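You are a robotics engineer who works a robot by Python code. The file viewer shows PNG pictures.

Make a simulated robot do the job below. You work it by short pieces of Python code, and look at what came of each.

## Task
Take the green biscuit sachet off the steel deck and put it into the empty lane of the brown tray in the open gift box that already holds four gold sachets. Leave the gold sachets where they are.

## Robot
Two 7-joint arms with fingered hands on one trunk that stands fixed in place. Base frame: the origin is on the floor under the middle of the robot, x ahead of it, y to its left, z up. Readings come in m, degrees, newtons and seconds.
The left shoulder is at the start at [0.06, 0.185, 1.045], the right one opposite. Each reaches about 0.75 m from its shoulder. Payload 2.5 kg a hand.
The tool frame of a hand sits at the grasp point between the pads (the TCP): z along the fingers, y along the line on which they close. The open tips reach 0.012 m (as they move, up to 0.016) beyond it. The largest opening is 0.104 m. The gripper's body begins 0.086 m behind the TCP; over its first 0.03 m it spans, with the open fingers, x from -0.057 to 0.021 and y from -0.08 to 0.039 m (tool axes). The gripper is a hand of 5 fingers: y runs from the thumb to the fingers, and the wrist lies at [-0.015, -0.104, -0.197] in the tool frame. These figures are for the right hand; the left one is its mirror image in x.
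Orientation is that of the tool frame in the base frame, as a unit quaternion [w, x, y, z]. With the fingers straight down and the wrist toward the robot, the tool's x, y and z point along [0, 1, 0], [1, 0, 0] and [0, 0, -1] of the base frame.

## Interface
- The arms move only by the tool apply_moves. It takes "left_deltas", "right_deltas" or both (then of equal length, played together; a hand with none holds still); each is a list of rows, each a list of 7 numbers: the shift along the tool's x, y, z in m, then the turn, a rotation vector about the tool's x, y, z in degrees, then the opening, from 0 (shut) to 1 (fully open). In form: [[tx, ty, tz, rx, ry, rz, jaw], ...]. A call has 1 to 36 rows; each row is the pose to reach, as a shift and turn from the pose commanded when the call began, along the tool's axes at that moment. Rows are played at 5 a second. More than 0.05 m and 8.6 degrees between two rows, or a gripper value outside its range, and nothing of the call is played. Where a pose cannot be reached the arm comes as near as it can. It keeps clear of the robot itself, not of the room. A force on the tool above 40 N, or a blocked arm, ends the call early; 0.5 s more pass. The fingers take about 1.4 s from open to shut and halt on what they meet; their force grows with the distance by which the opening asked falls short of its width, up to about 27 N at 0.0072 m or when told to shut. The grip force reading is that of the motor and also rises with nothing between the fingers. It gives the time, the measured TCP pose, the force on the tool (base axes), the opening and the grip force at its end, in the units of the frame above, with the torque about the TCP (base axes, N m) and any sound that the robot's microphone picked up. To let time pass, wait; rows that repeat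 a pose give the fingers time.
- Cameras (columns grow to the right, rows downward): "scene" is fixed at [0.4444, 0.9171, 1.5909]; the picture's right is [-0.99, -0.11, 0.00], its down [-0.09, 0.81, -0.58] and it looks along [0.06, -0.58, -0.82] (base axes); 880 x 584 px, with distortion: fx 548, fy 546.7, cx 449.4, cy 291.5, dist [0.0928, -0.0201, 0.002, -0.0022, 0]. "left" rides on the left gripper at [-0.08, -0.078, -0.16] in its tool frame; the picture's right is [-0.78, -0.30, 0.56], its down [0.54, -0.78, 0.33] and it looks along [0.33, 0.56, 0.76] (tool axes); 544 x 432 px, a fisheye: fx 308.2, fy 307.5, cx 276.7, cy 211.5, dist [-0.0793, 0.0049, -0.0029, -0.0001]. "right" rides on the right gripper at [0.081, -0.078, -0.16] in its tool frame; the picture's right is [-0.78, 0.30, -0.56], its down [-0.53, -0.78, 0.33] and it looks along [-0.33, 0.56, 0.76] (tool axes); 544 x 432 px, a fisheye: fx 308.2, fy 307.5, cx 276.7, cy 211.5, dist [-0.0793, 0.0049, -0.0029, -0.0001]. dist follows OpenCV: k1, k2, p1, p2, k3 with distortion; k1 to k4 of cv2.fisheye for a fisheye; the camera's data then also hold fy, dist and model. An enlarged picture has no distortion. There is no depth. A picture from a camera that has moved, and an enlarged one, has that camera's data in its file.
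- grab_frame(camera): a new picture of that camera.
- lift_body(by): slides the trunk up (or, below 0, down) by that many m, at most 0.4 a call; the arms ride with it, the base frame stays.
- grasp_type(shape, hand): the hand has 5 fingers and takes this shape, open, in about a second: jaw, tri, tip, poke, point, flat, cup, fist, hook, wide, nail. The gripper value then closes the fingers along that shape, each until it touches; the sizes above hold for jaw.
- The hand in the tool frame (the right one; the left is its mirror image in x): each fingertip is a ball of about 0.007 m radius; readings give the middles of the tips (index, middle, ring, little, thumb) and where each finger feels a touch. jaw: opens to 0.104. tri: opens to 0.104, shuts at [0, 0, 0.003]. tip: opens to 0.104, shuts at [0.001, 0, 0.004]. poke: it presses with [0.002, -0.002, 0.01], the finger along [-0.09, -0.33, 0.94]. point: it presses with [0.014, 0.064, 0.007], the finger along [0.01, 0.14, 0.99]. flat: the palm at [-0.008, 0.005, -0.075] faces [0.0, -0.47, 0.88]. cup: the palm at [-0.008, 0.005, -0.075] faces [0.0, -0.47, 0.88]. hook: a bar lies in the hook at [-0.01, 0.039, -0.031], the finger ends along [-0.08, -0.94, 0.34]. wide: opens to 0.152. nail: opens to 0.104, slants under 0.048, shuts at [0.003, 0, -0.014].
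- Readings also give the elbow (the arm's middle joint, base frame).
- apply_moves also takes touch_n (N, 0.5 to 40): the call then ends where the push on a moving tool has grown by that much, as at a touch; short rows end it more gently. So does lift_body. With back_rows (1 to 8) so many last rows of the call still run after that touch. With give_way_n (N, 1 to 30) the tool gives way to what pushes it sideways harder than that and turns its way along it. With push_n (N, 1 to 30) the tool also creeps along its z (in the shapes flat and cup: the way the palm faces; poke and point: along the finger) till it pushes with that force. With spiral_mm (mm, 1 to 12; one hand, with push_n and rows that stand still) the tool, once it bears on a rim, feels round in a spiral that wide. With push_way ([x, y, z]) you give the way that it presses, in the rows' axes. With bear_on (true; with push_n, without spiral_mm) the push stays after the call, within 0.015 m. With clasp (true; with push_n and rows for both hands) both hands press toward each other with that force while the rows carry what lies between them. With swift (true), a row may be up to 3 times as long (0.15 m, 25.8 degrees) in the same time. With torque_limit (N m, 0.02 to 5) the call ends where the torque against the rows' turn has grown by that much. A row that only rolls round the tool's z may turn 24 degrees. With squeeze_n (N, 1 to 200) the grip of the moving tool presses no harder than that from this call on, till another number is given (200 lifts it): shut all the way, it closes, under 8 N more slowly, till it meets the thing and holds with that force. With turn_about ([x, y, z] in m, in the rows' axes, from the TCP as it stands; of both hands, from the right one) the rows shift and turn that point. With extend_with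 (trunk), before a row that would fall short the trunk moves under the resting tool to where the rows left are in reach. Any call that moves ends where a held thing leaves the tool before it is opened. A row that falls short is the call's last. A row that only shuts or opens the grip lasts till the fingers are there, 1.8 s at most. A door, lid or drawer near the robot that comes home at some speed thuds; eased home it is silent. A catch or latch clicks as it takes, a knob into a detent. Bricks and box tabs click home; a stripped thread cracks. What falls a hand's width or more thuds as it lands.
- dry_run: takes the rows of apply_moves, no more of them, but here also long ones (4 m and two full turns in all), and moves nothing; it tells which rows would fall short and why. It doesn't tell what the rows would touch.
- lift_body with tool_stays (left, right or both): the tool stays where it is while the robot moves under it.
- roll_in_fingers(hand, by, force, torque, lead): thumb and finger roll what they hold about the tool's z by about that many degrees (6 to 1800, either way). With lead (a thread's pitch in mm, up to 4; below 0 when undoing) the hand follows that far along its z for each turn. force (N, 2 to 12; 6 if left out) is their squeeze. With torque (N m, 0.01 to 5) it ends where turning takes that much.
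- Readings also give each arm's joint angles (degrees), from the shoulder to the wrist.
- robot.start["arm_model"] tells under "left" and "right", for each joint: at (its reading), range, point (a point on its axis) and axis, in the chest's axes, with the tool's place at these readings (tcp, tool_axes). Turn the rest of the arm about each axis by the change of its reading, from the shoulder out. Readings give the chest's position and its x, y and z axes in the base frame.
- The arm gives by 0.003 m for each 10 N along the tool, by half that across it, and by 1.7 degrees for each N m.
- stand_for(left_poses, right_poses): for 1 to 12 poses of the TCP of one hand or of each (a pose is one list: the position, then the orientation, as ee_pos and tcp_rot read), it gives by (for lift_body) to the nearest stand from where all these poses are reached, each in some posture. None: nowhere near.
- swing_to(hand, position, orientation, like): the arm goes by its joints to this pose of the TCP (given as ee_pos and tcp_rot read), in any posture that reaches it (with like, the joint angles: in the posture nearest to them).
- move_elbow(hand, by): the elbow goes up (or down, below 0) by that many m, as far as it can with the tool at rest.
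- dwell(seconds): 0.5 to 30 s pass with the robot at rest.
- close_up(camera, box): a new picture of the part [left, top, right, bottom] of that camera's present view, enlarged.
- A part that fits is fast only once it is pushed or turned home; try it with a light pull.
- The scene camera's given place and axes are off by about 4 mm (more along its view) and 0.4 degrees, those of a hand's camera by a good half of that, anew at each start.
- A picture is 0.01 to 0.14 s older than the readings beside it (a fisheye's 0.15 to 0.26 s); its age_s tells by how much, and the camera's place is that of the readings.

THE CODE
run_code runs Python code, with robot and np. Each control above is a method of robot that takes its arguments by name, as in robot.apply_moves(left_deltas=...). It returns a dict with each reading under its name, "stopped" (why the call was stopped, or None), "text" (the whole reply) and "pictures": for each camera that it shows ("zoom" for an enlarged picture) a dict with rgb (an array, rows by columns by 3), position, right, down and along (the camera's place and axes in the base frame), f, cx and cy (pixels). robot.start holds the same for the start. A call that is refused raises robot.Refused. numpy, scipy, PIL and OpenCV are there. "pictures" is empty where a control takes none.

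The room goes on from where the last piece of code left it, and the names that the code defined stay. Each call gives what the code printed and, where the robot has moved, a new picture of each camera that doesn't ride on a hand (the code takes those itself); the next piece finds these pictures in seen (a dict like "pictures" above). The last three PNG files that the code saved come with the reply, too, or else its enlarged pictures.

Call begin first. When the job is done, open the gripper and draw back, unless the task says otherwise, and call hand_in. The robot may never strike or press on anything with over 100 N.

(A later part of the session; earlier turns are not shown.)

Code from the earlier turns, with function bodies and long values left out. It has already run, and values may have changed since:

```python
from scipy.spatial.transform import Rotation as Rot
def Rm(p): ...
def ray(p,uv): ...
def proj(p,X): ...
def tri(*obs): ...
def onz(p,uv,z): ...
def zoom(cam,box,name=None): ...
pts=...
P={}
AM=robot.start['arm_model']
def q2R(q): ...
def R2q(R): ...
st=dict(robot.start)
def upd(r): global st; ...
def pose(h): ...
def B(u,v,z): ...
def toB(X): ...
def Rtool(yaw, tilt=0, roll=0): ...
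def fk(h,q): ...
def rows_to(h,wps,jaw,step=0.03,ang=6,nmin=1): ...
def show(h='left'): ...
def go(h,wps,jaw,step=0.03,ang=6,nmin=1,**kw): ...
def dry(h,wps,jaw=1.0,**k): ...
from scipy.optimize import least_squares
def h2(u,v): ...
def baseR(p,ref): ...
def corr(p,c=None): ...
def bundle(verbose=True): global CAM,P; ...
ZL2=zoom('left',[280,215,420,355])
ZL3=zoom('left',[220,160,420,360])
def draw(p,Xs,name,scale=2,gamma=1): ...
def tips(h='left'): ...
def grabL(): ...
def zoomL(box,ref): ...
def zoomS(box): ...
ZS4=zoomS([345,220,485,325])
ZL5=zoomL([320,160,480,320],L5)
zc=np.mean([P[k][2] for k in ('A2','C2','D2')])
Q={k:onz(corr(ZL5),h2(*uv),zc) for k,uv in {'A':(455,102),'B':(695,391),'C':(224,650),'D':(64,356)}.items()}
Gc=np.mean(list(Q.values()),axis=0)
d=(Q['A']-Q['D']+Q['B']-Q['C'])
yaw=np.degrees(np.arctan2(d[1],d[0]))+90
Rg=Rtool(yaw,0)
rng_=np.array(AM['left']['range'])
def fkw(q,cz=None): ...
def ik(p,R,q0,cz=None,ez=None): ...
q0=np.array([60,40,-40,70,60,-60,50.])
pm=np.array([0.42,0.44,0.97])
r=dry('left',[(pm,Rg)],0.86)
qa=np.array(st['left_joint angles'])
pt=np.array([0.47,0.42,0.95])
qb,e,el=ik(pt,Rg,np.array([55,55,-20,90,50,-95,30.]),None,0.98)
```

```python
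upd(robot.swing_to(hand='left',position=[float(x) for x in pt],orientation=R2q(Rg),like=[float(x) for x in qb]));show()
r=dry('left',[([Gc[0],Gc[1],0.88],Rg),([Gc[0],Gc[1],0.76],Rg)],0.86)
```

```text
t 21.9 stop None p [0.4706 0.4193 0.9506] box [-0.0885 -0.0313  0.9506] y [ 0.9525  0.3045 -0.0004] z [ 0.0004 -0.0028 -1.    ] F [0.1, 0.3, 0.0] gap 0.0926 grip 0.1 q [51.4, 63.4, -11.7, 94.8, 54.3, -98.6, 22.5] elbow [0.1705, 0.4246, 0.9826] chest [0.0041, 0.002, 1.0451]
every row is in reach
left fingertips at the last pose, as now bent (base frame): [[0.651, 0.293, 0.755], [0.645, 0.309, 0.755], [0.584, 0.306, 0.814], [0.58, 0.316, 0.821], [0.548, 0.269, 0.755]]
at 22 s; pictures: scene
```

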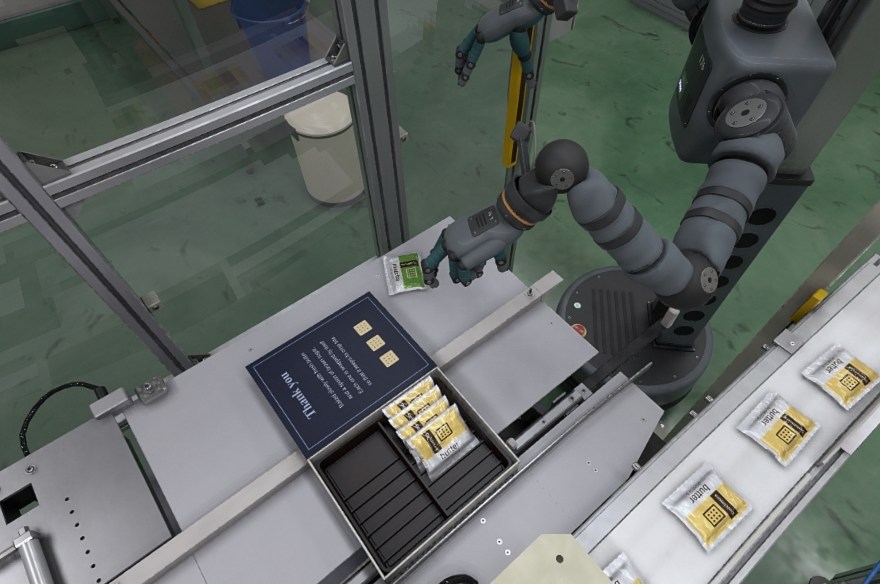

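```python
for u in (0.165,0.175,0.18):
    for tilt in (28,31,34,37,40,44):
        R=Rtool(47,tilt)
        wz=(R@np.array([0.015,-0.104,-0.197]))[2]
        r=robot.dry_run(left_deltas=rows_to('left',[(B(0.08,0.12,1.045-wz),R),(B(u,0.12,1.045-wz),R)],0.86))
        print(u,tilt,round(wz,3),r['text'].split('\n')[0][:170])
```

```text
0.165 28 0.125 every row is in reach
0.165 31 0.115 every row is in reach
0.165 34 0.105 every row is in reach
0.165 37 0.095 every row is in reach
0.165 40 0.084 every row is in reach
0.165 44 0.069 every row is in reach
0.175 28 0.125 left hand would fall short: row 12 (row 12: the arm is stretched; short by 0.008 m and 0.0 degrees; no clear posture reaches the last pose from here; with extend_with the
0.175 31 0.115 every row is in reach
0.175 34 0.105 every row is in reach
0.175 37 0.095 every row is in reach
0.175 40 0.084 every row is in reach
0.175 44 0.069 every row is in reach
0.18 28 0.125 left hand would fall short: row 12 (row 12: the arm is stretched; short by 0.012 m and 0.0 degrees; no clear posture reaches the last pose from here; with extend_with the
0.18 31 0.115 left hand would fall short: row 12 (row 12: the arm is stretched; short by 0.006 m and 0.0 degrees; no clear posture reaches the last pose from here; with extend_with the
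0.18 34 0.105 every row is in reach
0.18 37 0.095 every row is in reach
0.18 40 0.084 every row is in reach
0.18 44 0.069 every row is in reach
at 22 s; pictures: scene
```

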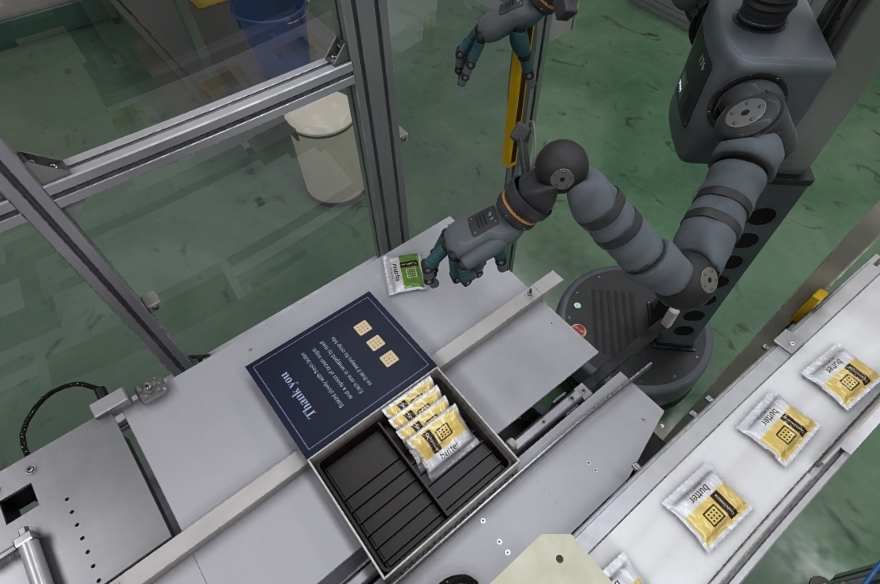

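```python
go('left',[([Gc[0],Gc[1],0.88],Rg)],0.88)
go('left',[([Gc[0],Gc[1],0.79],Rg)],0.88,step=0.015)
upd(robot.dwell(seconds=0.8));show()
L6=grabL();ZL6=zoomL([220,160,420,360],L6)
draw(ZL6,list(Q.values())+list(tips()[[0,1,4]]),'z1.png')
ZS5=zoomS([345,220,485,325]);draw(ZS5,list(Q.values())+list(tips()[[0,1,4]]),'z2.png',1)
```

```text
t 23.9 stop None p [0.5972 0.2844 0.8802] box [-0.0943 -0.2162  0.8802] y [0.9529 0.3033 0.0004] z [-0.0004  0.0028 -1.    ] F [0.0, 0.3, 0.0] gap 0.0941 grip 0.1 q [63.6, 33.7, -32.2, 75.9, 31.5, -90.1, 31.5] elbow [0.275, 0.321, 0.957] chest [0.0055, 0.0004, 1.0449]
t 25.9 stop None p [0.6015 0.2822 0.7901] box [-0.0928 -0.2208  0.7901] y [0.9534 0.3018 0.002 ] z [ 0.0007  0.0044 -1.    ] F [-0.4, -0.1, -0.1] gap 0.094 grip 0.0 q [52.5, 33.2, -33.0, 74.0, 27.8, -78.0, 33.9] elbow [0.2556, 0.3232, 0.9173] chest [0.0056, 0.0003, 1.0449]
t 26.7 stop None p [0.6015 0.2824 0.7903] box [-0.0927 -0.2207  0.7903] y [0.9529 0.3033 0.002 ] z [ 0.0007  0.0044 -1.    ] F [0.7, -0.5, -0.5] gap 0.094 grip 0.1 q [52.6, 33.3, -33.0, 74.1, 27.8, -78.0, 33.9] elbow [0.2556, 0.3232, 0.9173] chest [0.0056, 0.0002, 1.0449]
at 27 s; pictures: scene, z1.png, z2.png
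```

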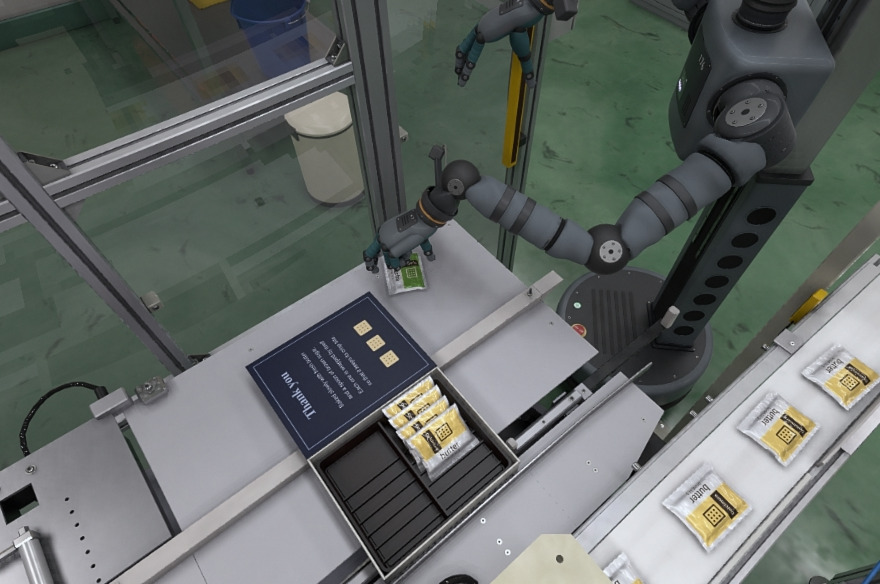

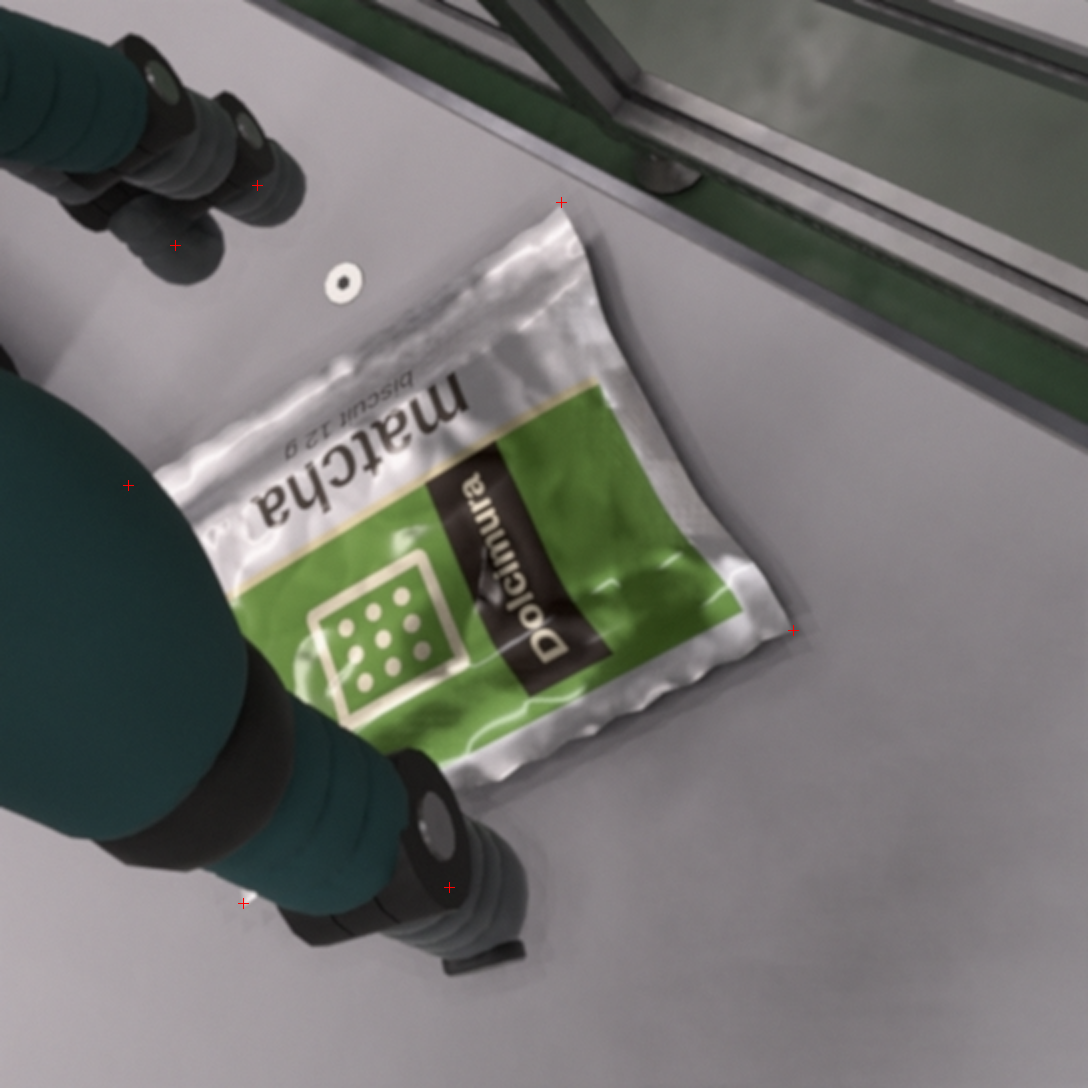

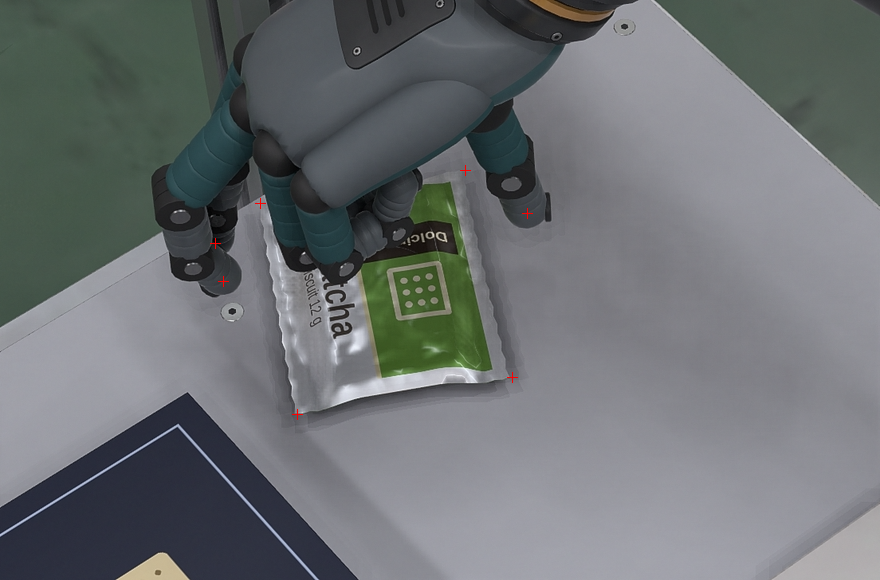

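```python
go('left',[([Gc[0],Gc[1],0.773],Rg)],0.88,step=0.005,touch_n=3)
rows=[[0,0,0.001*i,0,0,0,0.88] for i in range(1,17)]
upd(robot.apply_moves(left_deltas=rows,touch_n=2));show();print(st['text'])
upd(robot.dwell(seconds=0.6));show();print(st['left_mean force'],st['left_moment'],tips())
L7=grabL();ZL7=zoomL([220,160,420,360],L7)
draw(ZL7,list(Q.values())+list(tips()[[0,1,4]]),'z1.png')
ZS5=zoomS([345,220,485,325]);draw(ZS5,[],'z2.png',1)
```

```text
t 28.0 stop None p [0.599  0.2838 0.7721] box [-0.0935 -0.2179  0.7721] y [ 0.9525  0.3045 -0.0037] z [-0.0019 -0.006  -1.    ] F [-0.2, 0.3, 0.6] gap 0.094 grip 0.1 q [50.3, 33.4, -32.7, 73.7, 27.6, -75.7, 34.2] elbow [0.2484, 0.3254, 0.9111] chest [0.0056, 0.0003, 1.0449]
t 30.9 stop stopped in row 12 (left hand): the force on the tool changed by as much as was asked; the commanded pose now lies on the row's line, as far along as the tool got p [0.5978 0.2835 0.7617] box [-0.0945 -0.2173  0.7617] y [ 0.9525  0.3045 -0.0021] z [-0.0007 -0.0044 -1.    ] F [0.2, 0.6, 0.4] gap 0.0937 grip 0.0 q [49.5, 33.0, -32.9, 72.9, 27.0, -74.2, 34.4] elbow [0.249, 0.3233, 0.9062] chest [0.0054, 0.0002, 1.0449]
t: 30.9
left_ee_pos: [0.5978, 0.2835, 0.7617]
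left_tcp_rot: [0.001, 0.59, 0.808, -0.002]
left_wrist_force: [0.2, 0.6, 0.4]
left_moment: [0.03, -0.03, 0.03]
left_finger_gap: 0.0937
left_grip_force: 0.0
left_shape: tri
left_fingertips: [[-0.0084, 0.0528, 0.0043], [0.009, 0.0522, 0.0037], [0.0253, -0.0067, -0.0552], [0.0352, -0.0081, -0.0613], [0.0008, -0.0535, 0.0035]]
left_touch: [-, [0.0124, 0.0552, 0.0118], -, -, -]
left_joint angles: [49.5, 33.0, -32.9, 72.9, 27.0, -74.2, 34.4]
left_elbow: [0.249, 0.3233, 0.9062]
right_ee_pos: [0.4548, 0.0674, 1.0304]
right_tcp_rot: [0.0, 0.707, 0.708, -0.001]
right_wrist_force: [0.1, 0.0, 0.5]
right_moment: [-0.04, -0.03, 0.01]
right_finger_gap: 0.1038
right_grip_force: 0.2
right_shape: jaw
right_fingertips: [[0.0063, 0.0581, 0.0027], [-0.0109, 0.0589, 0.0039], [-0.0286, 0.059, -0.0001], [-0.0431, 0.0571, -0.0195], [0.0003, -0.0589, 0.0018]]
right_joint angles: [124.4, 6.4, -91.9, 85.0, -92.4, 87.5, -101.4]
right_elbow: [0.2849, -0.1956, 1.1995]
left joints allow a turn about the tool's z of: [60.0, -70.0]
trunk travel left (down, up): [-0.6, 0.25]
chest position: [0.0054, 0.0002, 1.0449]
chest axes: [[1.0, 0.0, -0.0042], [0.0, 1.0, -0.0014], [0.0042, 0.0014, 1.0]]
stopped in row 12 (left hand): the force on the tool changed by as much as was asked; the commanded pose now lies on the row's line, as far along as the tool got
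t 31.5 stop None p [0.5978 0.2834 0.7618] box [-0.0946 -0.2174  0.7618] y [ 0.9525  0.3045 -0.0021] z [-0.0007 -0.0044 -1.    ] F [-0.2, 0.5, 0.1] gap 0.0937 grip 0.0 q [49.5, 33.0, -32.9, 72.9, 27.0, -74.2, 34.4] elbow [0.249, 0.3233, 0.9062] chest [0.0055, 0.0002, 1.0449]
[0.03, 0.16, 0.71] [0.05, -0.02, 0.0] [[0.6506 0.2915 0.7574]
 [0.6448 0.3078 0.758 ]
 [0.5838 0.3057 0.8169]
 [0.5794 0.3147 0.823 ]
 [0.5466 0.2679 0.7584]]
at 31 s; pictures: scene, z1.png, z2.png
```

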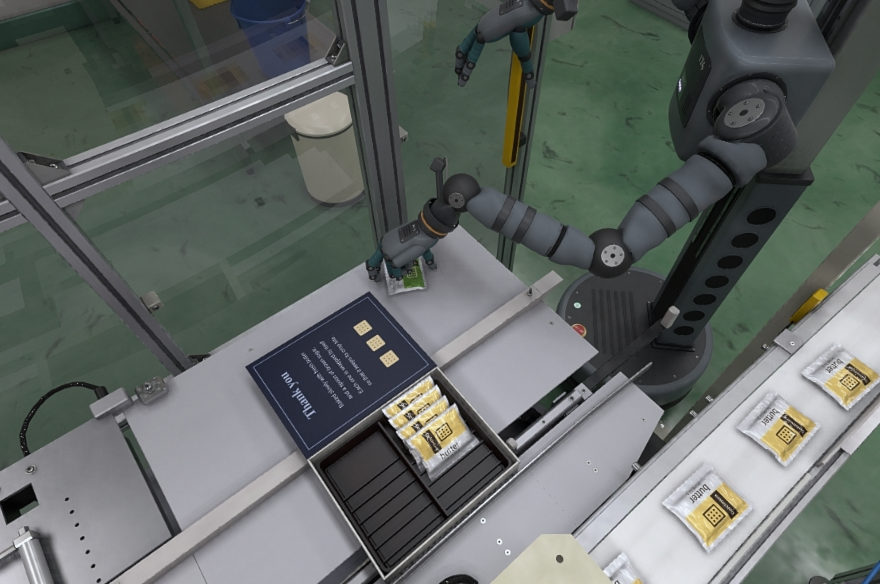

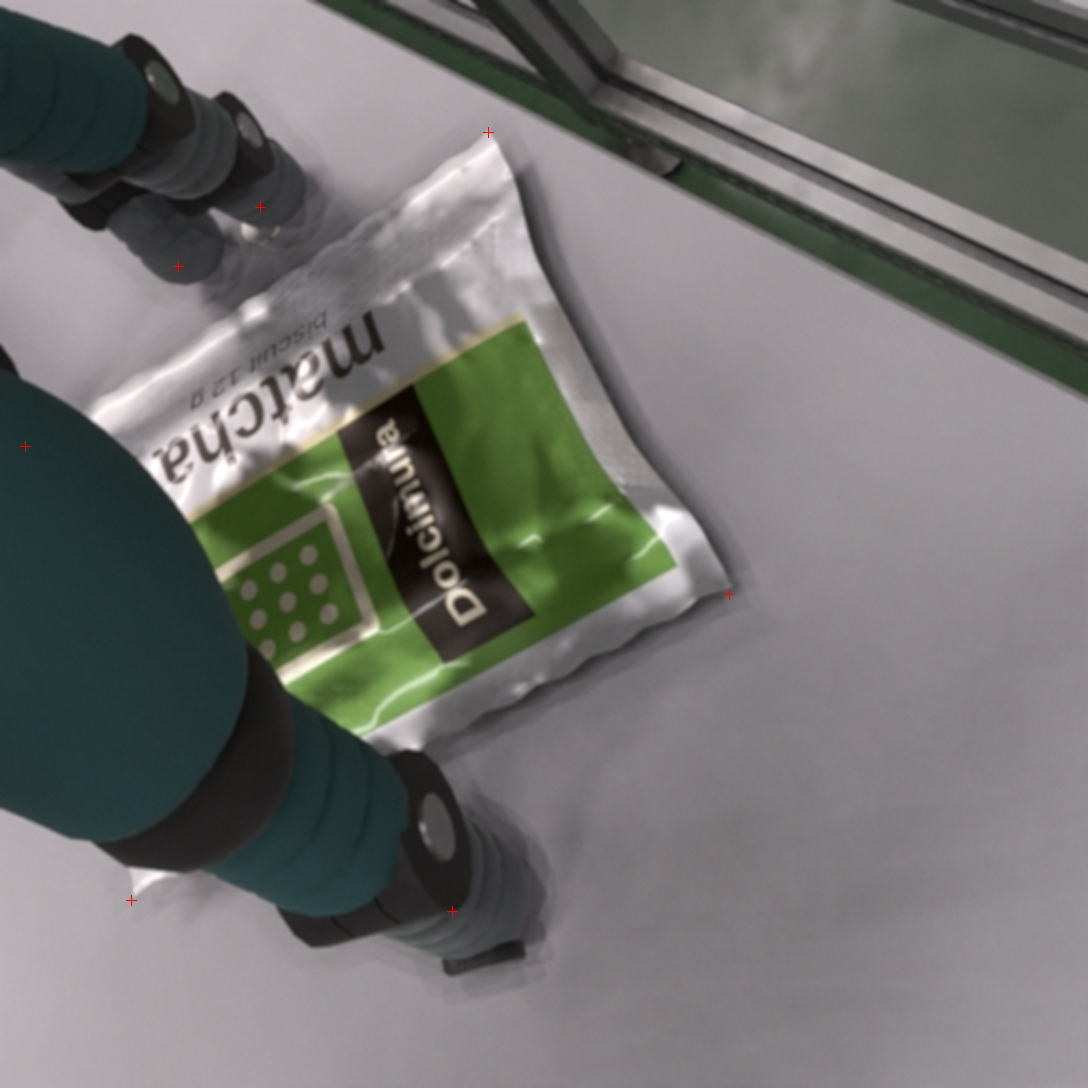

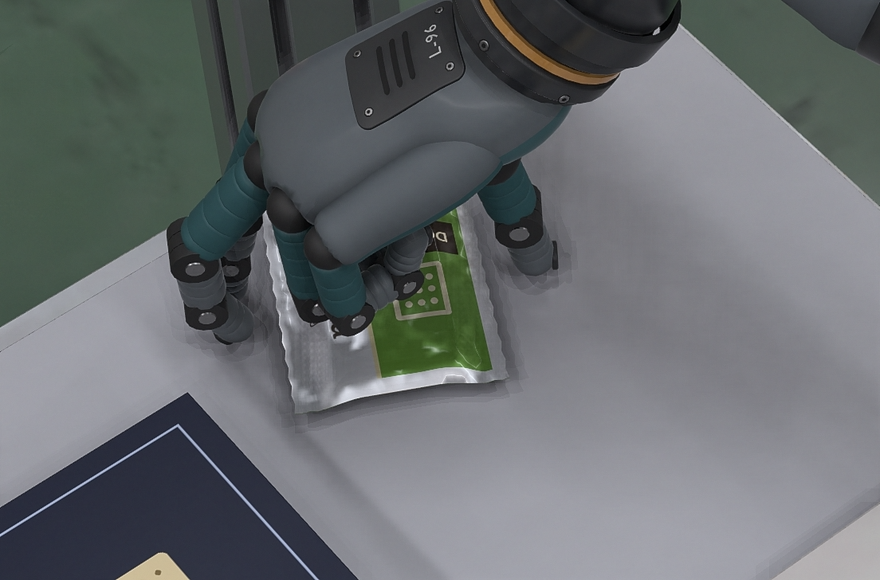

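```python
upd(robot.apply_moves(left_deltas=[[0,0,-0.0005,0,0,0,0.88],[0,0.0014,-0.0005,0,0,0,0.88],[0,0.0014,-0.0005,0,0,0,0.88]]));show()
upd(robot.apply_moves(left_deltas=[[0,0,0,0,0,0,0.0]]*4,squeeze_n=4));show();print(st['text'][:700])
upd(robot.dwell(seconds=0.6));show();print(st['left_mean force'],st['left_fingertips'],st.get('left_touch'))
L8=grabL();ZL8=zoomL([220,160,420,360],L8)
draw(ZL8,list(Q.values()),'z1.png')
ZS5=zoomS([345,220,485,325]);draw(ZS5,[],'z2.png',1)
```

```text
t 32.7 stop None p [0.6007 0.2864 0.7614] box [-0.0904 -0.2173  0.7614] y [ 0.9529  0.3033 -0.002 ] z [-0.0007 -0.0044 -1.    ] F [0.2, 0.4, -0.4] gap 0.0937 grip 0.0 q [49.6, 33.1, -32.8, 72.6, 27.2, -74.1, 34.1] elbow [0.249, 0.3233, 0.9062] chest [0.0056, 0.0002, 1.0449]
t 34.8 stop None p [0.6003 0.2856 0.7648] box [-0.0913 -0.2176  0.7648] y [0.9529 0.3034 0.0015] z [ 0.0041 -0.008  -1.    ] F [-0.5, -0.3, 2.8] gap 0.0613 grip 3.6 q [49.9, 33.0, -32.7, 72.5, 27.3, -74.2, 34.0] elbow [0.2472, 0.3236, 0.9079] chest [0.0051, -0.0, 1.0449]
t: 34.8
left_ee_pos: [0.6003, 0.2856, 0.7648]
left_tcp_rot: [0.004, 0.59, 0.807, -0.002]
left_wrist_force: [-0.5, -0.3, 2.8]
left_mean force: [-0.14, -0.07, 0.81]
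left_moment: [0.01, 0.03, -0.02]
left_finger_gap: 0.0613
left_grip_force: 3.6
left_shape: tri
left_fingertips: [[-0.0087, 0.0374, 0.0034], [0.0087, 0.0353, 0.0033], [0.0254, -0.0078, -0.0597], [0.0352, -0.0074, -0.0663], [0.0002, -0.0394, 0.003]]
left_touch: [[-0.0086, 0.0352, 0.0091], [0.009, 0.035, 0.0089], -, -, [0.0001, -0.037, 0.0094]]
left_joint angles: [49.9, 33.0, -32.7, 72.5, 27.3, -74.2, 34.0]
left_elbow: [0.2472, 0.3236, 0.9079]
right_ee_pos: [0.4547, 0.0672, 1.0306]
right_tcp_rot: [0.0, 0.707, 0.708, -0.001]
right_wrist
t 35.4 stop None p [0.5995 0.2844 0.7642] box [-0.0927 -0.2179  0.7642] y [0.9529 0.3034 0.0043] z [ 0.0069 -0.0075 -0.9999] F [0.1, -1.2, 3.5] gap 0.0539 grip 4.5 q [49.8, 33.1, -32.7, 72.6, 27.2, -74.1, 34.1] elbow [0.2472, 0.3236, 0.9079] chest [0.0051, -0.0, 1.0449]
[0.1, -0.32, 3.16] [[-0.0092, 0.0323, 0.0041], [0.009, 0.0331, 0.0032], [0.0254, -0.0062, -0.0628], [0.0366, -0.0071, -0.0672], [-0.0001, -0.0363, 0.0032]] [[-0.0086, 0.0312, 0.0102], [0.0083, 0.0314, 0.01], None, None, [0.0029, -0.0375, 0.0088]]
at 35 s; pictures: scene, z1.png, z2.png
```

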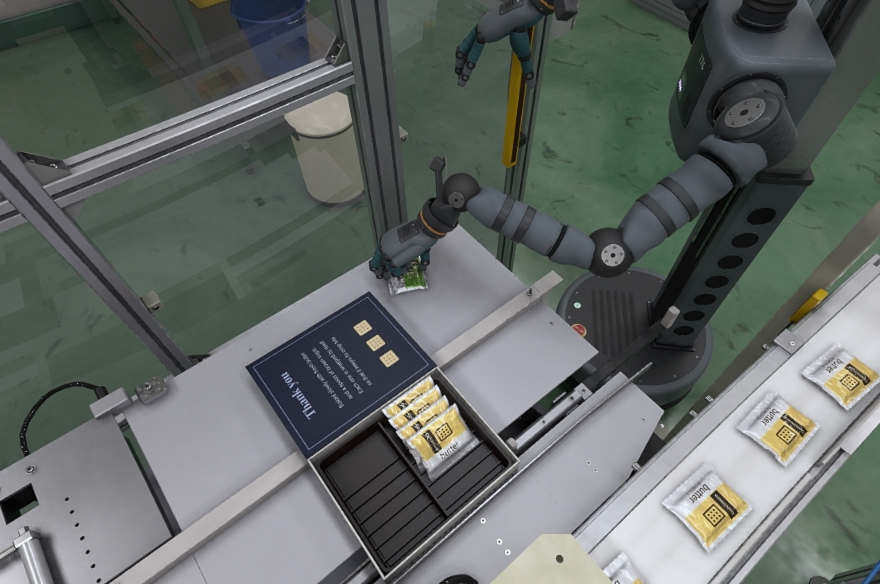

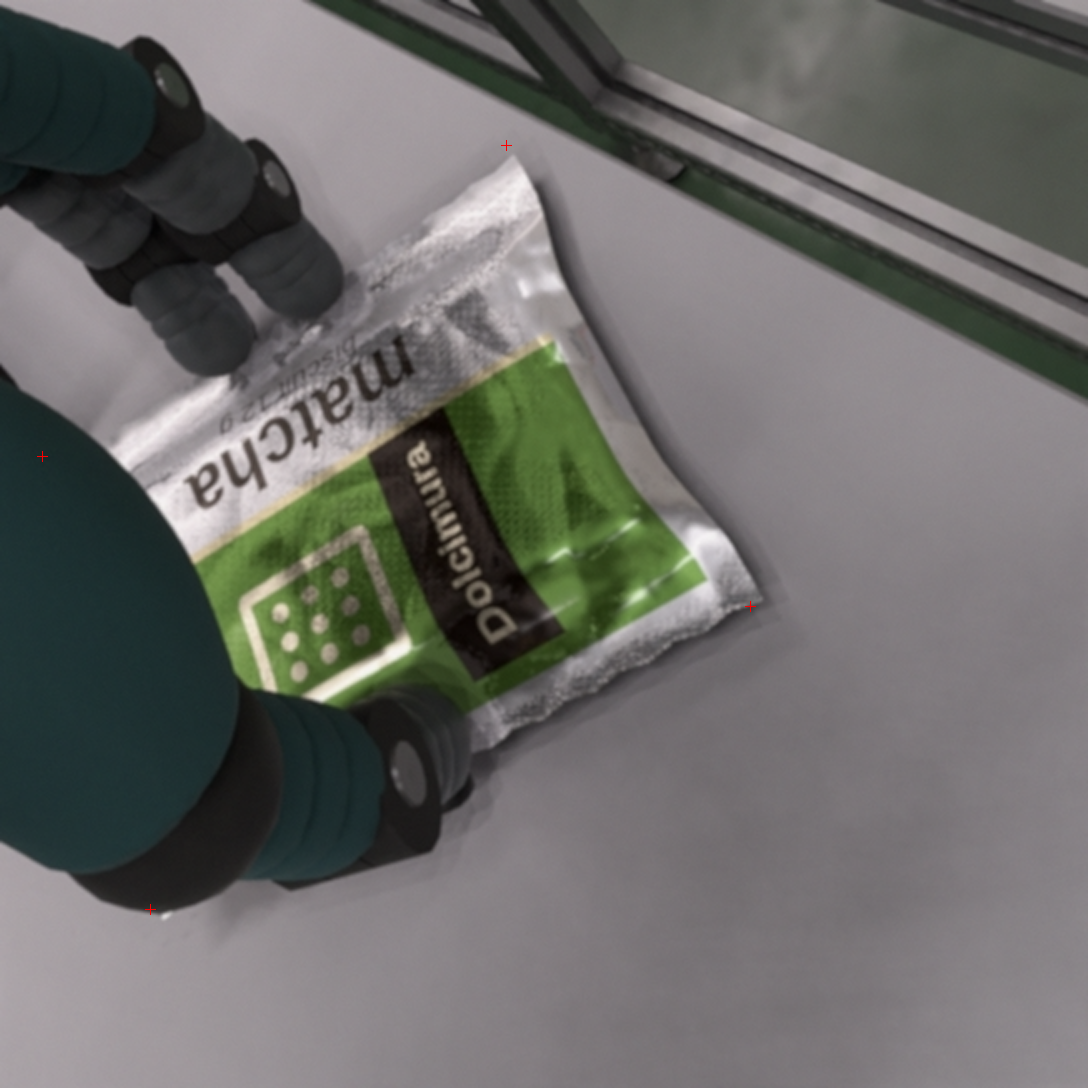

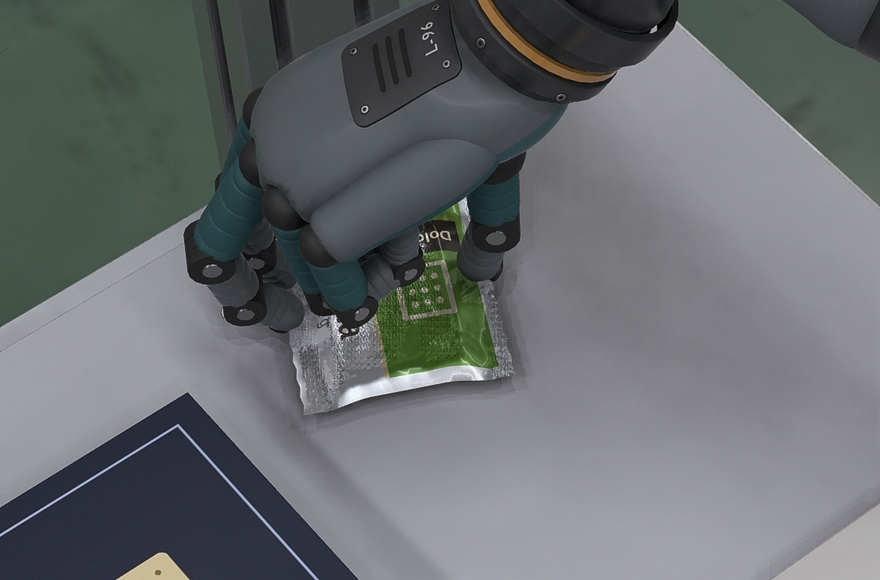

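```python
upd(robot.dwell(seconds=1.0));show();print(st['left_mean force'],st['left_fingertips'],st.get('left_touch'))
rows=[[0,0,-0.0015*i,0,0,0,0.0] for i in range(1,11)]
upd(robot.apply_moves(left_deltas=rows));show();print(st['left_fingertips'],st.get('left_touch'))
upd(robot.dwell(seconds=0.6));show();print(st['left_mean force'],st['left_fingertips'],st.get('left_touch'))
L9=grabL();ZL9=zoomL([220,160,420,360],L9)
draw(ZL9,[],'z1.png')
ZS5=zoomS([360,235,460,310]);draw(ZS5,[],'z2.png',1)
```

```text
t 36.4 stop None p [0.5995 0.2844 0.7644] box [-0.0927 -0.2179  0.7644] y [0.9529 0.3034 0.0043] z [ 0.0069 -0.0075 -0.9999] F [1.1, 0.1, 4.9] gap 0.0533 grip 4.1 q [49.8, 33.1, -32.7, 72.7, 27.1, -74.1, 34.1] elbow [0.2472, 0.3236, 0.9079] chest [0.0028, 0.0002, 1.0453]
[0.17, 0.34, 4.11] [[-0.0096, 0.0321, 0.0042], [0.009, 0.0331, 0.0032], [0.0254, -0.0062, -0.0628], [0.0366, -0.0071, -0.0672], [0.0006, -0.0351, 0.0028]] [[-0.0091, 0.0295, 0.0098], [0.0098, 0.0312, 0.0107], None, None, [0.0038, -0.036, 0.0082]]
t 38.7 stop stopped in row 10 (left hand): the held thing left the tool; the commanded pose is now the measured one p [0.5995 0.2846 0.7754] box [-0.0926 -0.2177  0.7754] y [ 0.9525  0.3045 -0.0013] z [ 0.0013 -0.0084 -1.    ] F [-0.2, 0.4, -1.1] gap 0.0248 grip 0.1 q [50.8, 33.3, -32.4, 73.5, 27.7, -76.1, 33.8] elbow [0.2486, 0.3251, 0.9138] chest [0.0032, 0.0018, 1.0444]
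[[-0.0086, 0.018, 0.0037], [0.0091, 0.0201, 0.0047], [0.0242, -0.0073, -0.0549], [0.036, -0.0092, -0.0615], [0.0003, -0.0212, 0.0031]] [[-0.0091, 0.0295, 0.0098], [0.0098, 0.0312, 0.0107], None, None, [0.0038, -0.036, 0.0082]]
t 39.6 stop None p [0.5998 0.2842 0.7757] box [-0.0926 -0.2182  0.7757] y [ 0.9529  0.3033 -0.0013] z [ 0.0013 -0.0084 -1.    ] F [-0.3, 0.0, -1.3] gap 0.0 grip 1.9 q [50.9, 33.2, -32.5, 73.5, 27.7, -76.2, 33.8] elbow [0.2522, 0.3253, 0.9111] chest [0.0032, 0.0018, 1.0444]
[-0.35, 0.03, -0.04] [[-0.0088, 0.004, 0.005], [0.0089, 0.0083, 0.0052], [0.0242, -0.0073, -0.0549], [0.036, -0.0092, -0.0615], [0.0, -0.0072, 0.0032]] [[-0.0091, 0.0295, 0.0098], [0.0098, 0.0312, 0.0107], None, None, [0.0038, -0.036, 0.0082]]
at 40 s; pictures: scene, z1.png, z2.png
```

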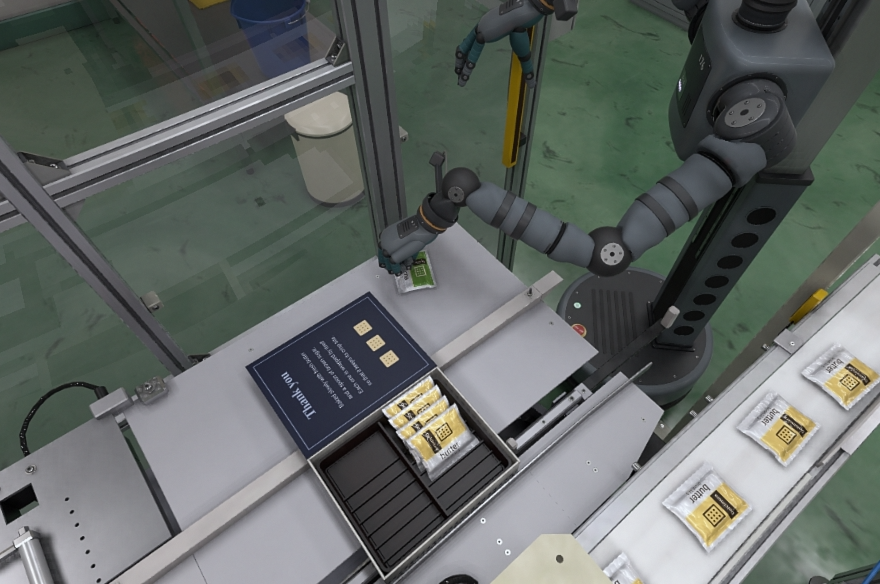

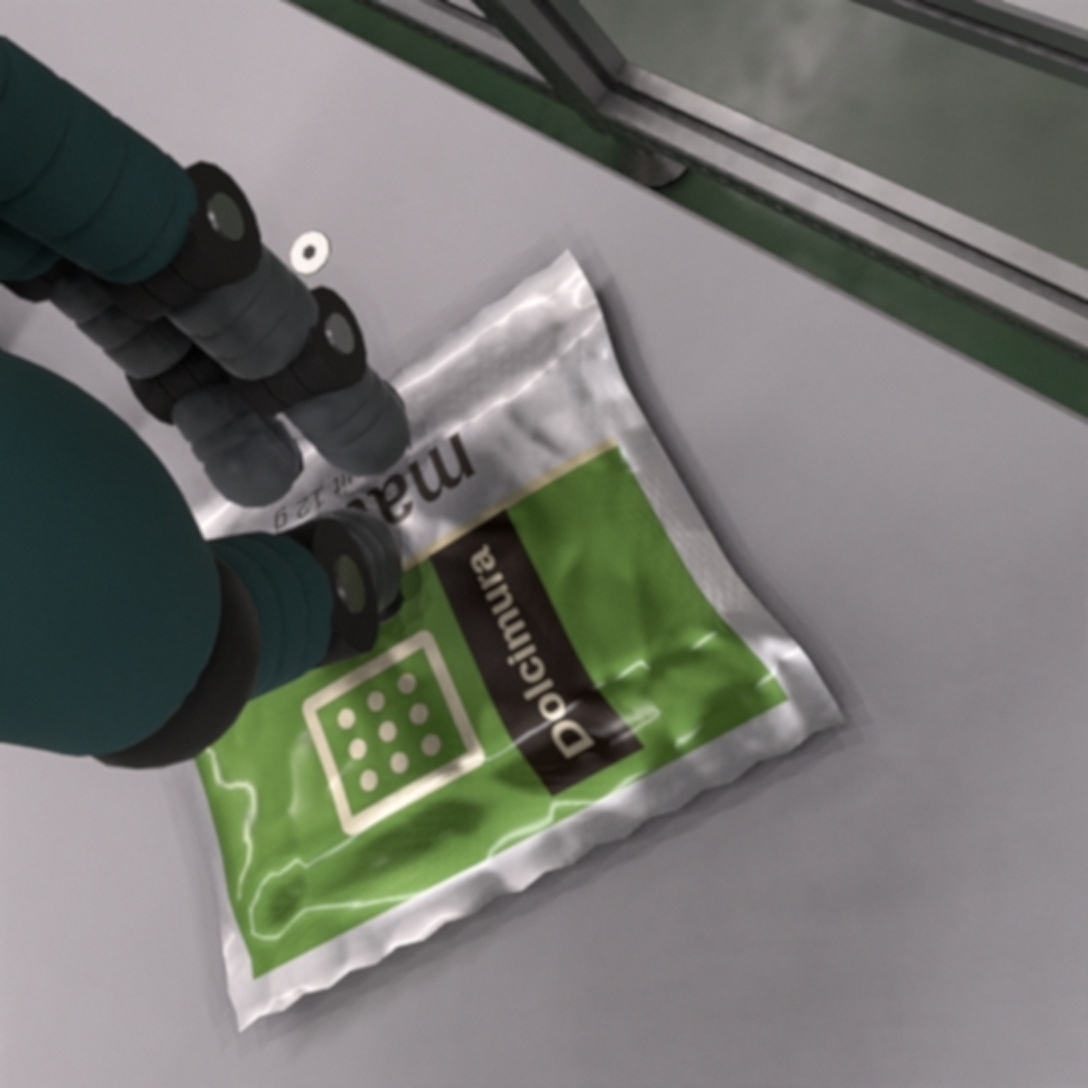

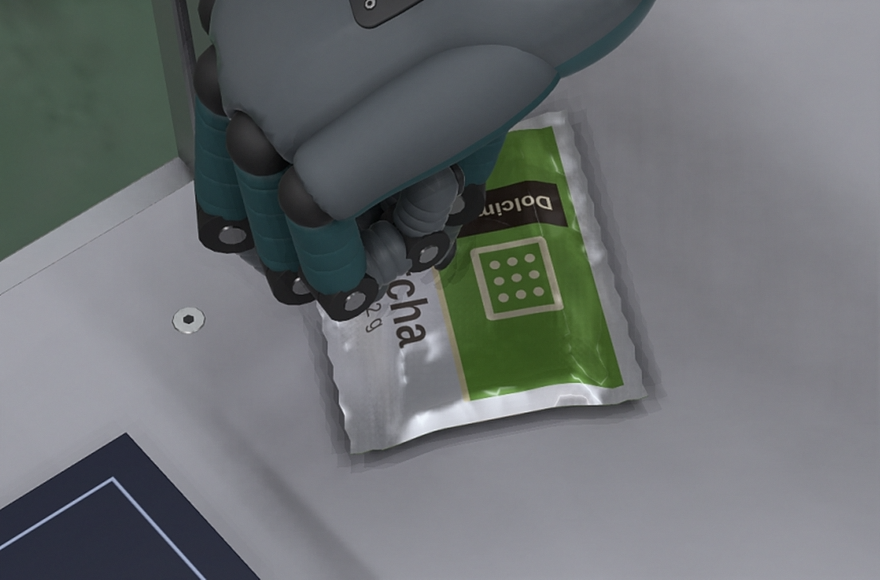

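```python
def upd(r):
    global st
    st={k:v for k,v in st.items() if k not in('left_touch','left_mean force','right_touch','sound')}
    st={**st,**r}; return r
p,R=pose('left')
go('left',[(p+[0,0,0.04],Rg)],0.0,step=0.015)
go('left',[([0.56,0.32,0.87],Rg)],0.88,step=0.02)
upd(robot.dwell(seconds=1.2))
L10=grabL();ZL10=zoomL([280,170,450,340],L10);draw(ZL10,[],'z1.png')
ZS6=zoomS([365,235,465,310]);draw(ZS6,[],'z2.png',1)
Rr=robot.grab_frame(camera='right')['pictures']['right'];Rr['cam']='right';baseR(Rr,Rr)
c=proj(Rr,[0.58,0.28,0.756])[0];print(c)
ZR2=zoom('right',[int(c[0]-45),int(c[1]-45),int(c[0]+45),int(c[1]+45)]);ZR2['cam']='right';baseR(ZR2,Rr);draw(ZR2,[],'z3.png')
```

```text
t 40.8 stop None p [0.6008 0.2852 0.8149] box [-0.0912 -0.2182  0.8149] y [ 0.9529  0.3033 -0.0028] z [-0.0028 -0.0004 -1.    ] F [-0.2, -0.5, 0.0] gap 0.0 grip 4.0 q [55.4, 33.3, -31.8, 74.9, 28.7, -82.0, 32.6] elbow [0.2604, 0.3252, 0.9272] chest [0.0033, 0.0018, 1.0444]
t 42.1 stop None p [0.5598 0.3189 0.8708] box [-0.0964 -0.1654  0.8708] y [ 0.9529  0.3033 -0.0016] z [-0.0012 -0.0016 -1.    ] F [0.7, -0.6, -0.3] gap 0.092 grip 0.1 q [55.0, 42.2, -26.0, 87.0, 35.5, -91.9, 31.0] elbow [0.2406, 0.3586, 0.9431] chest [0.003, 0.002, 1.0444]
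[ 93.6307 157.0572]
at 43 s; pictures: scene, z1.png, z2.png, z3.png
```

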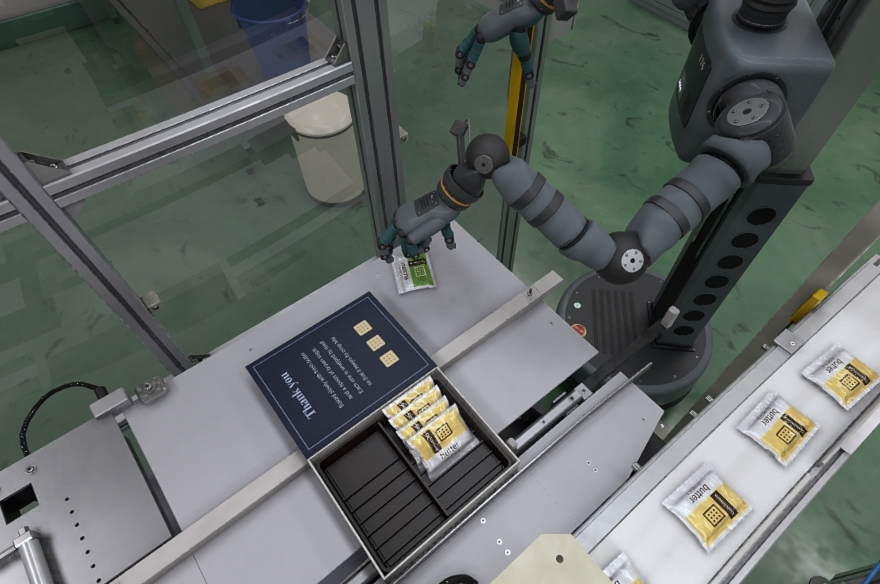

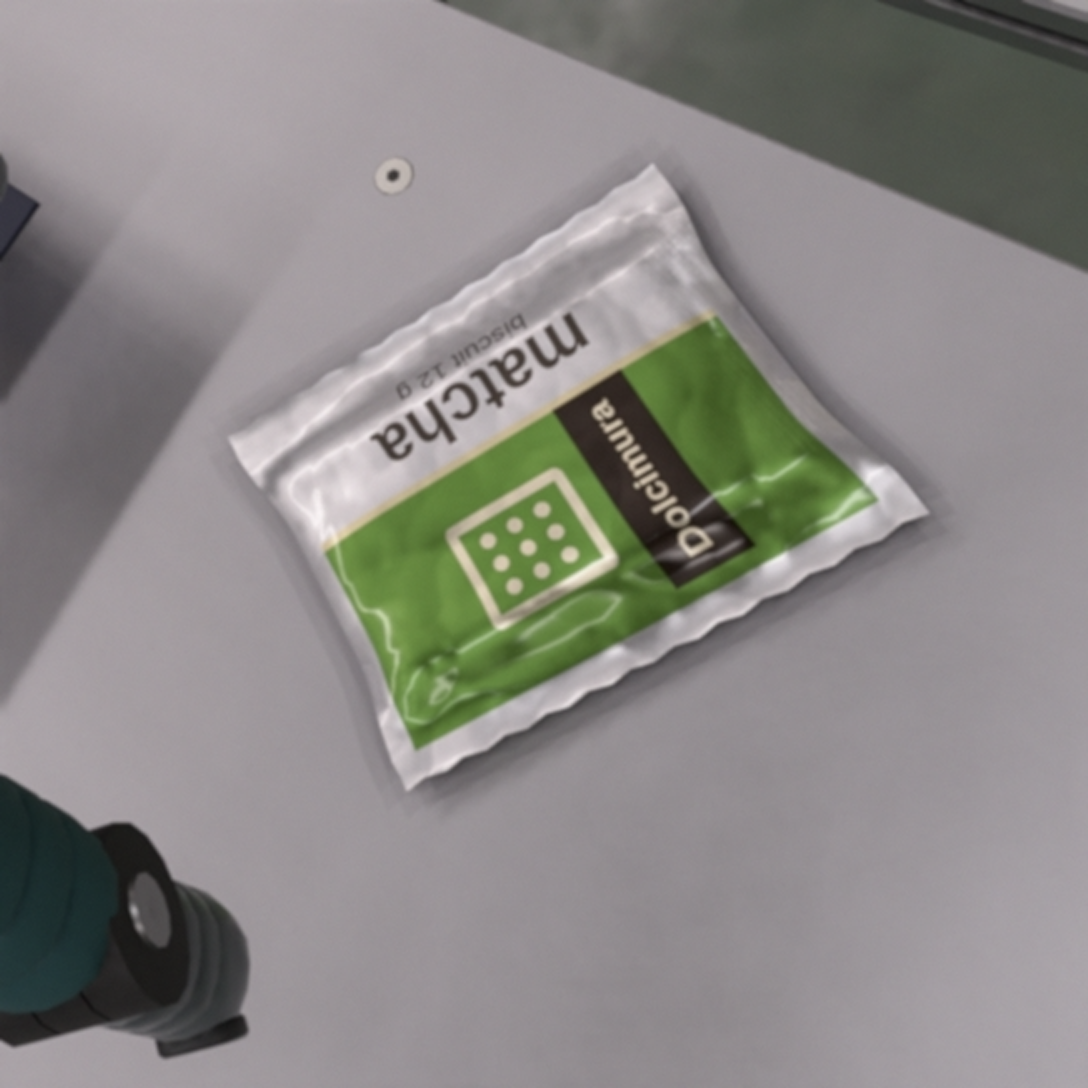

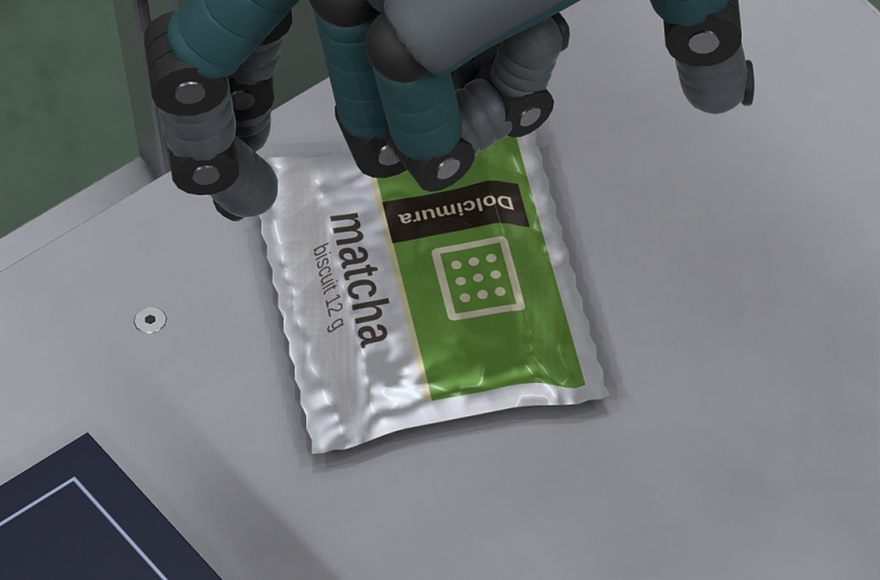

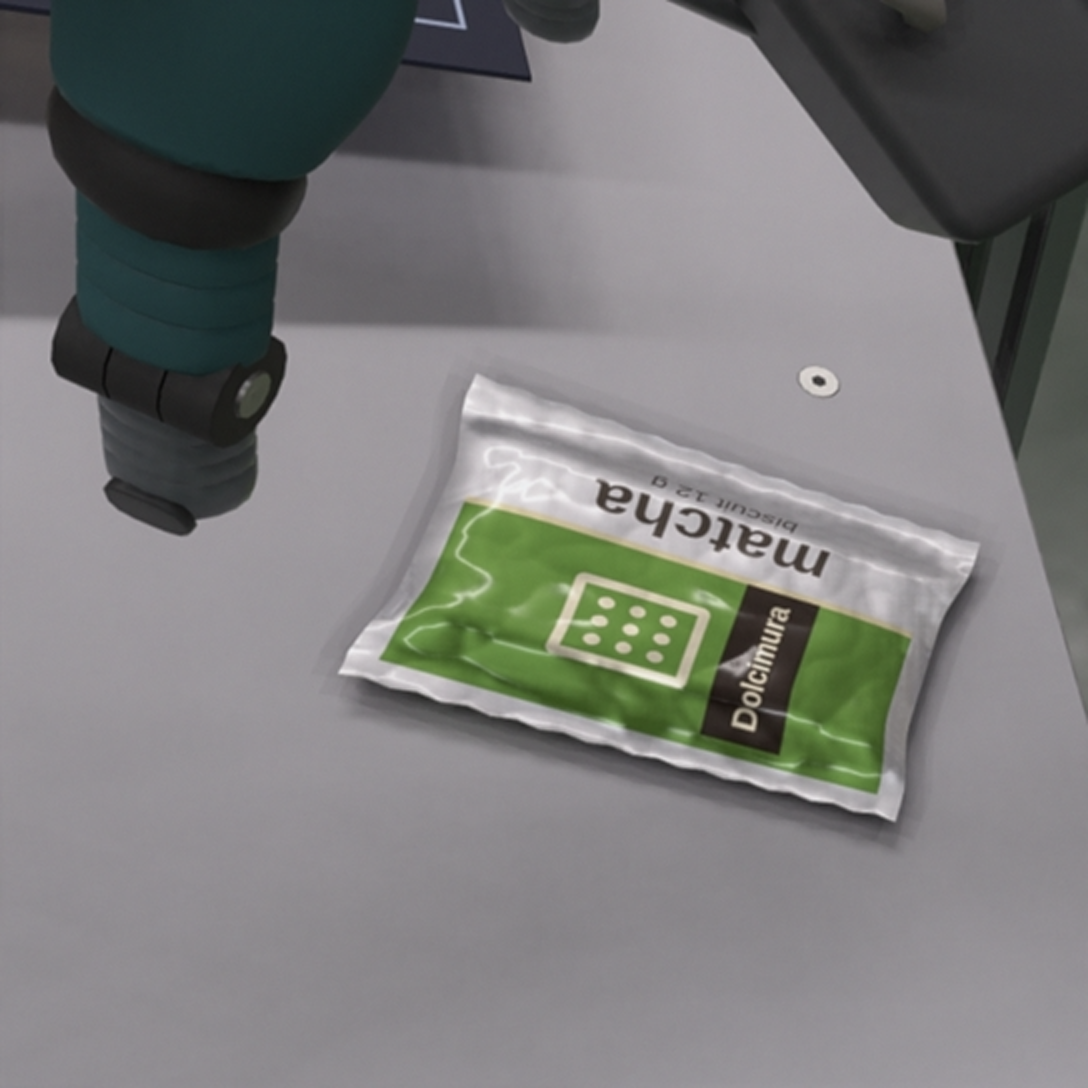

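```python
pts.update({'A3':[(ZL10,h2(655,163)),(ZR2,h2(980,543))],'B3':[(ZL10,h2(930,513)),(ZR2,h2(895,821))],
'C3':[(ZL10,h2(408,791)),(ZR2,h2(338,672)),(ZS6,(607,397))],'D3':[(ZL10,h2(228,437)),(ZR2,h2(477,373)),(ZS6,(312,453))],
'top':[(ZL10,h2(528,547)),(ZR2,h2(630,629)),(ZS6,(478,278))]})
pts['s2']+=[(ZL10,h2(393,175)),(ZR2,h2(819,381)),(ZS6,(150,319))]
bundle(False)
for k in ['A3','B3','C3','D3','top','s2','s1','s3','div_h','div_f','rib1','rib6']: print(k,P[k],toB(P[k]))
Q={k:P[k+'3'] for k in 'ABCD'}
Gc=np.mean(list(Q.values()),axis=0)
d=(Q['A']-Q['D']+Q['B']-Q['C']);yaw=np.degrees(np.arctan2(d[1],d[0]))+90;print(Gc,yaw,np.linalg.norm(Q['A']-Q['B']),np.linalg.norm(Q['A']-Q['D']))
Rg=Rtool(yaw,0)
```

```text
{'scene': array([-0.0003, -0.0028, -0.0006,  0.2759,  0.0822,  0.3887]), 'left': array([ 0.0003,  0.0016, -0.0012, -0.0689,  0.3302,  0.0882]), 'right': array([-0.0002, -0.0009,  0.001 ,  0.1146, -0.0403, -0.0469])}
A3 [0.6334 0.2458 0.7617] [-0.096  -0.2691  0.7617]
B3 [0.5656 0.2217 0.7597] [-0.161  -0.2382  0.7597]
C3 [0.5349 0.3102 0.7576] [-0.1201 -0.1539  0.7576]
D3 [0.604  0.3347 0.7582] [-0.054  -0.1855  0.7582]
top [0.5707 0.2808 0.7626] [-0.1156 -0.2001  0.7626]
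s2 [0.6516 0.2945 0.7526] [-0.0487 -0.2476  0.7526]
s1 [0.529  0.1473 0.7527] [-0.2395 -0.2649  0.7527]
s3 [0.3193 0.366  0.7509] [-0.2332  0.0379  0.7509]
div_h [0.5916 0.5941 0.7781] [0.1207 0.0067 0.7781]
div_f [0.4689 0.7175 0.7775] [0.1212 0.1807 0.7775]
rib1 [0.6232 0.7063 0.7586] [0.2224 0.0637 0.7586]
rib6 [0.5513 0.7795 0.7574] [0.2233 0.1663 0.7574]
[0.5845 0.2781 0.7593] 18.718106862988122 0.0719784908715314 0.09367815437591932
at 43 s; pictures: none, as the robot has not moved
```

```python
def touches():
    print('   gap',st['left_finger_gap'],'grip',st['left_grip_force'],'z',st['left_ee_pos'][2],'meanF',st.get('left_mean force'),'tips',[st['left_fingertips'][i] for i in (0,1,4)],'touch',st.get('left_touch'))
G2=np.mean([onz(corr(ZL10),h2(*uv),0.758) for uv in [(655,163),(930,513),(408,791),(228,437)]],axis=0);print(G2)
Gx=(G2+Gc)/2
go('left',[([Gx[0],Gx[1],0.82],Rg)],0.82,step=0.02)
go('left',[([Gx[0],Gx[1],0.785],Rg)],0.82,step=0.01)
upd(robot.dwell(seconds=0.5))
L11=grabL();ZL11=zoomL([220,160,420,360],L11);draw(ZL11,list(Q.values()),'z1.png')
```

```text
[0.585 0.278 0.758]
t 44.4 stop None p [0.5834 0.2778 0.8207] box [-0.1088 -0.2111  0.8207] y [0.9471 0.3208 0.0067] z [ 0.0072 -0.0002 -1.    ] F [-0.5, -0.1, 0.1] gap 0.088 grip 0.1 q [52.3, 35.0, -30.5, 82.6, 28.0, -85.7, 36.2] elbow [0.2499, 0.3307, 0.9208] chest [0.0033, 0.0016, 1.0444]
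t 45.6 stop None p [0.5855 0.2796 0.7839] box [-0.106  -0.2114  0.7839] y [0.9471 0.3208 0.0005] z [-0.0005  0.0028 -1.    ] F [0.0, -1.3, -0.7] gap 0.0879 grip 0.0 q [48.8, 34.2, -31.3, 80.0, 26.2, -80.6, 36.6] elbow [0.2445, 0.3266, 0.9078] chest [0.0032, 0.0018, 1.0444]
at 46 s; pictures: scene, z1.png
```

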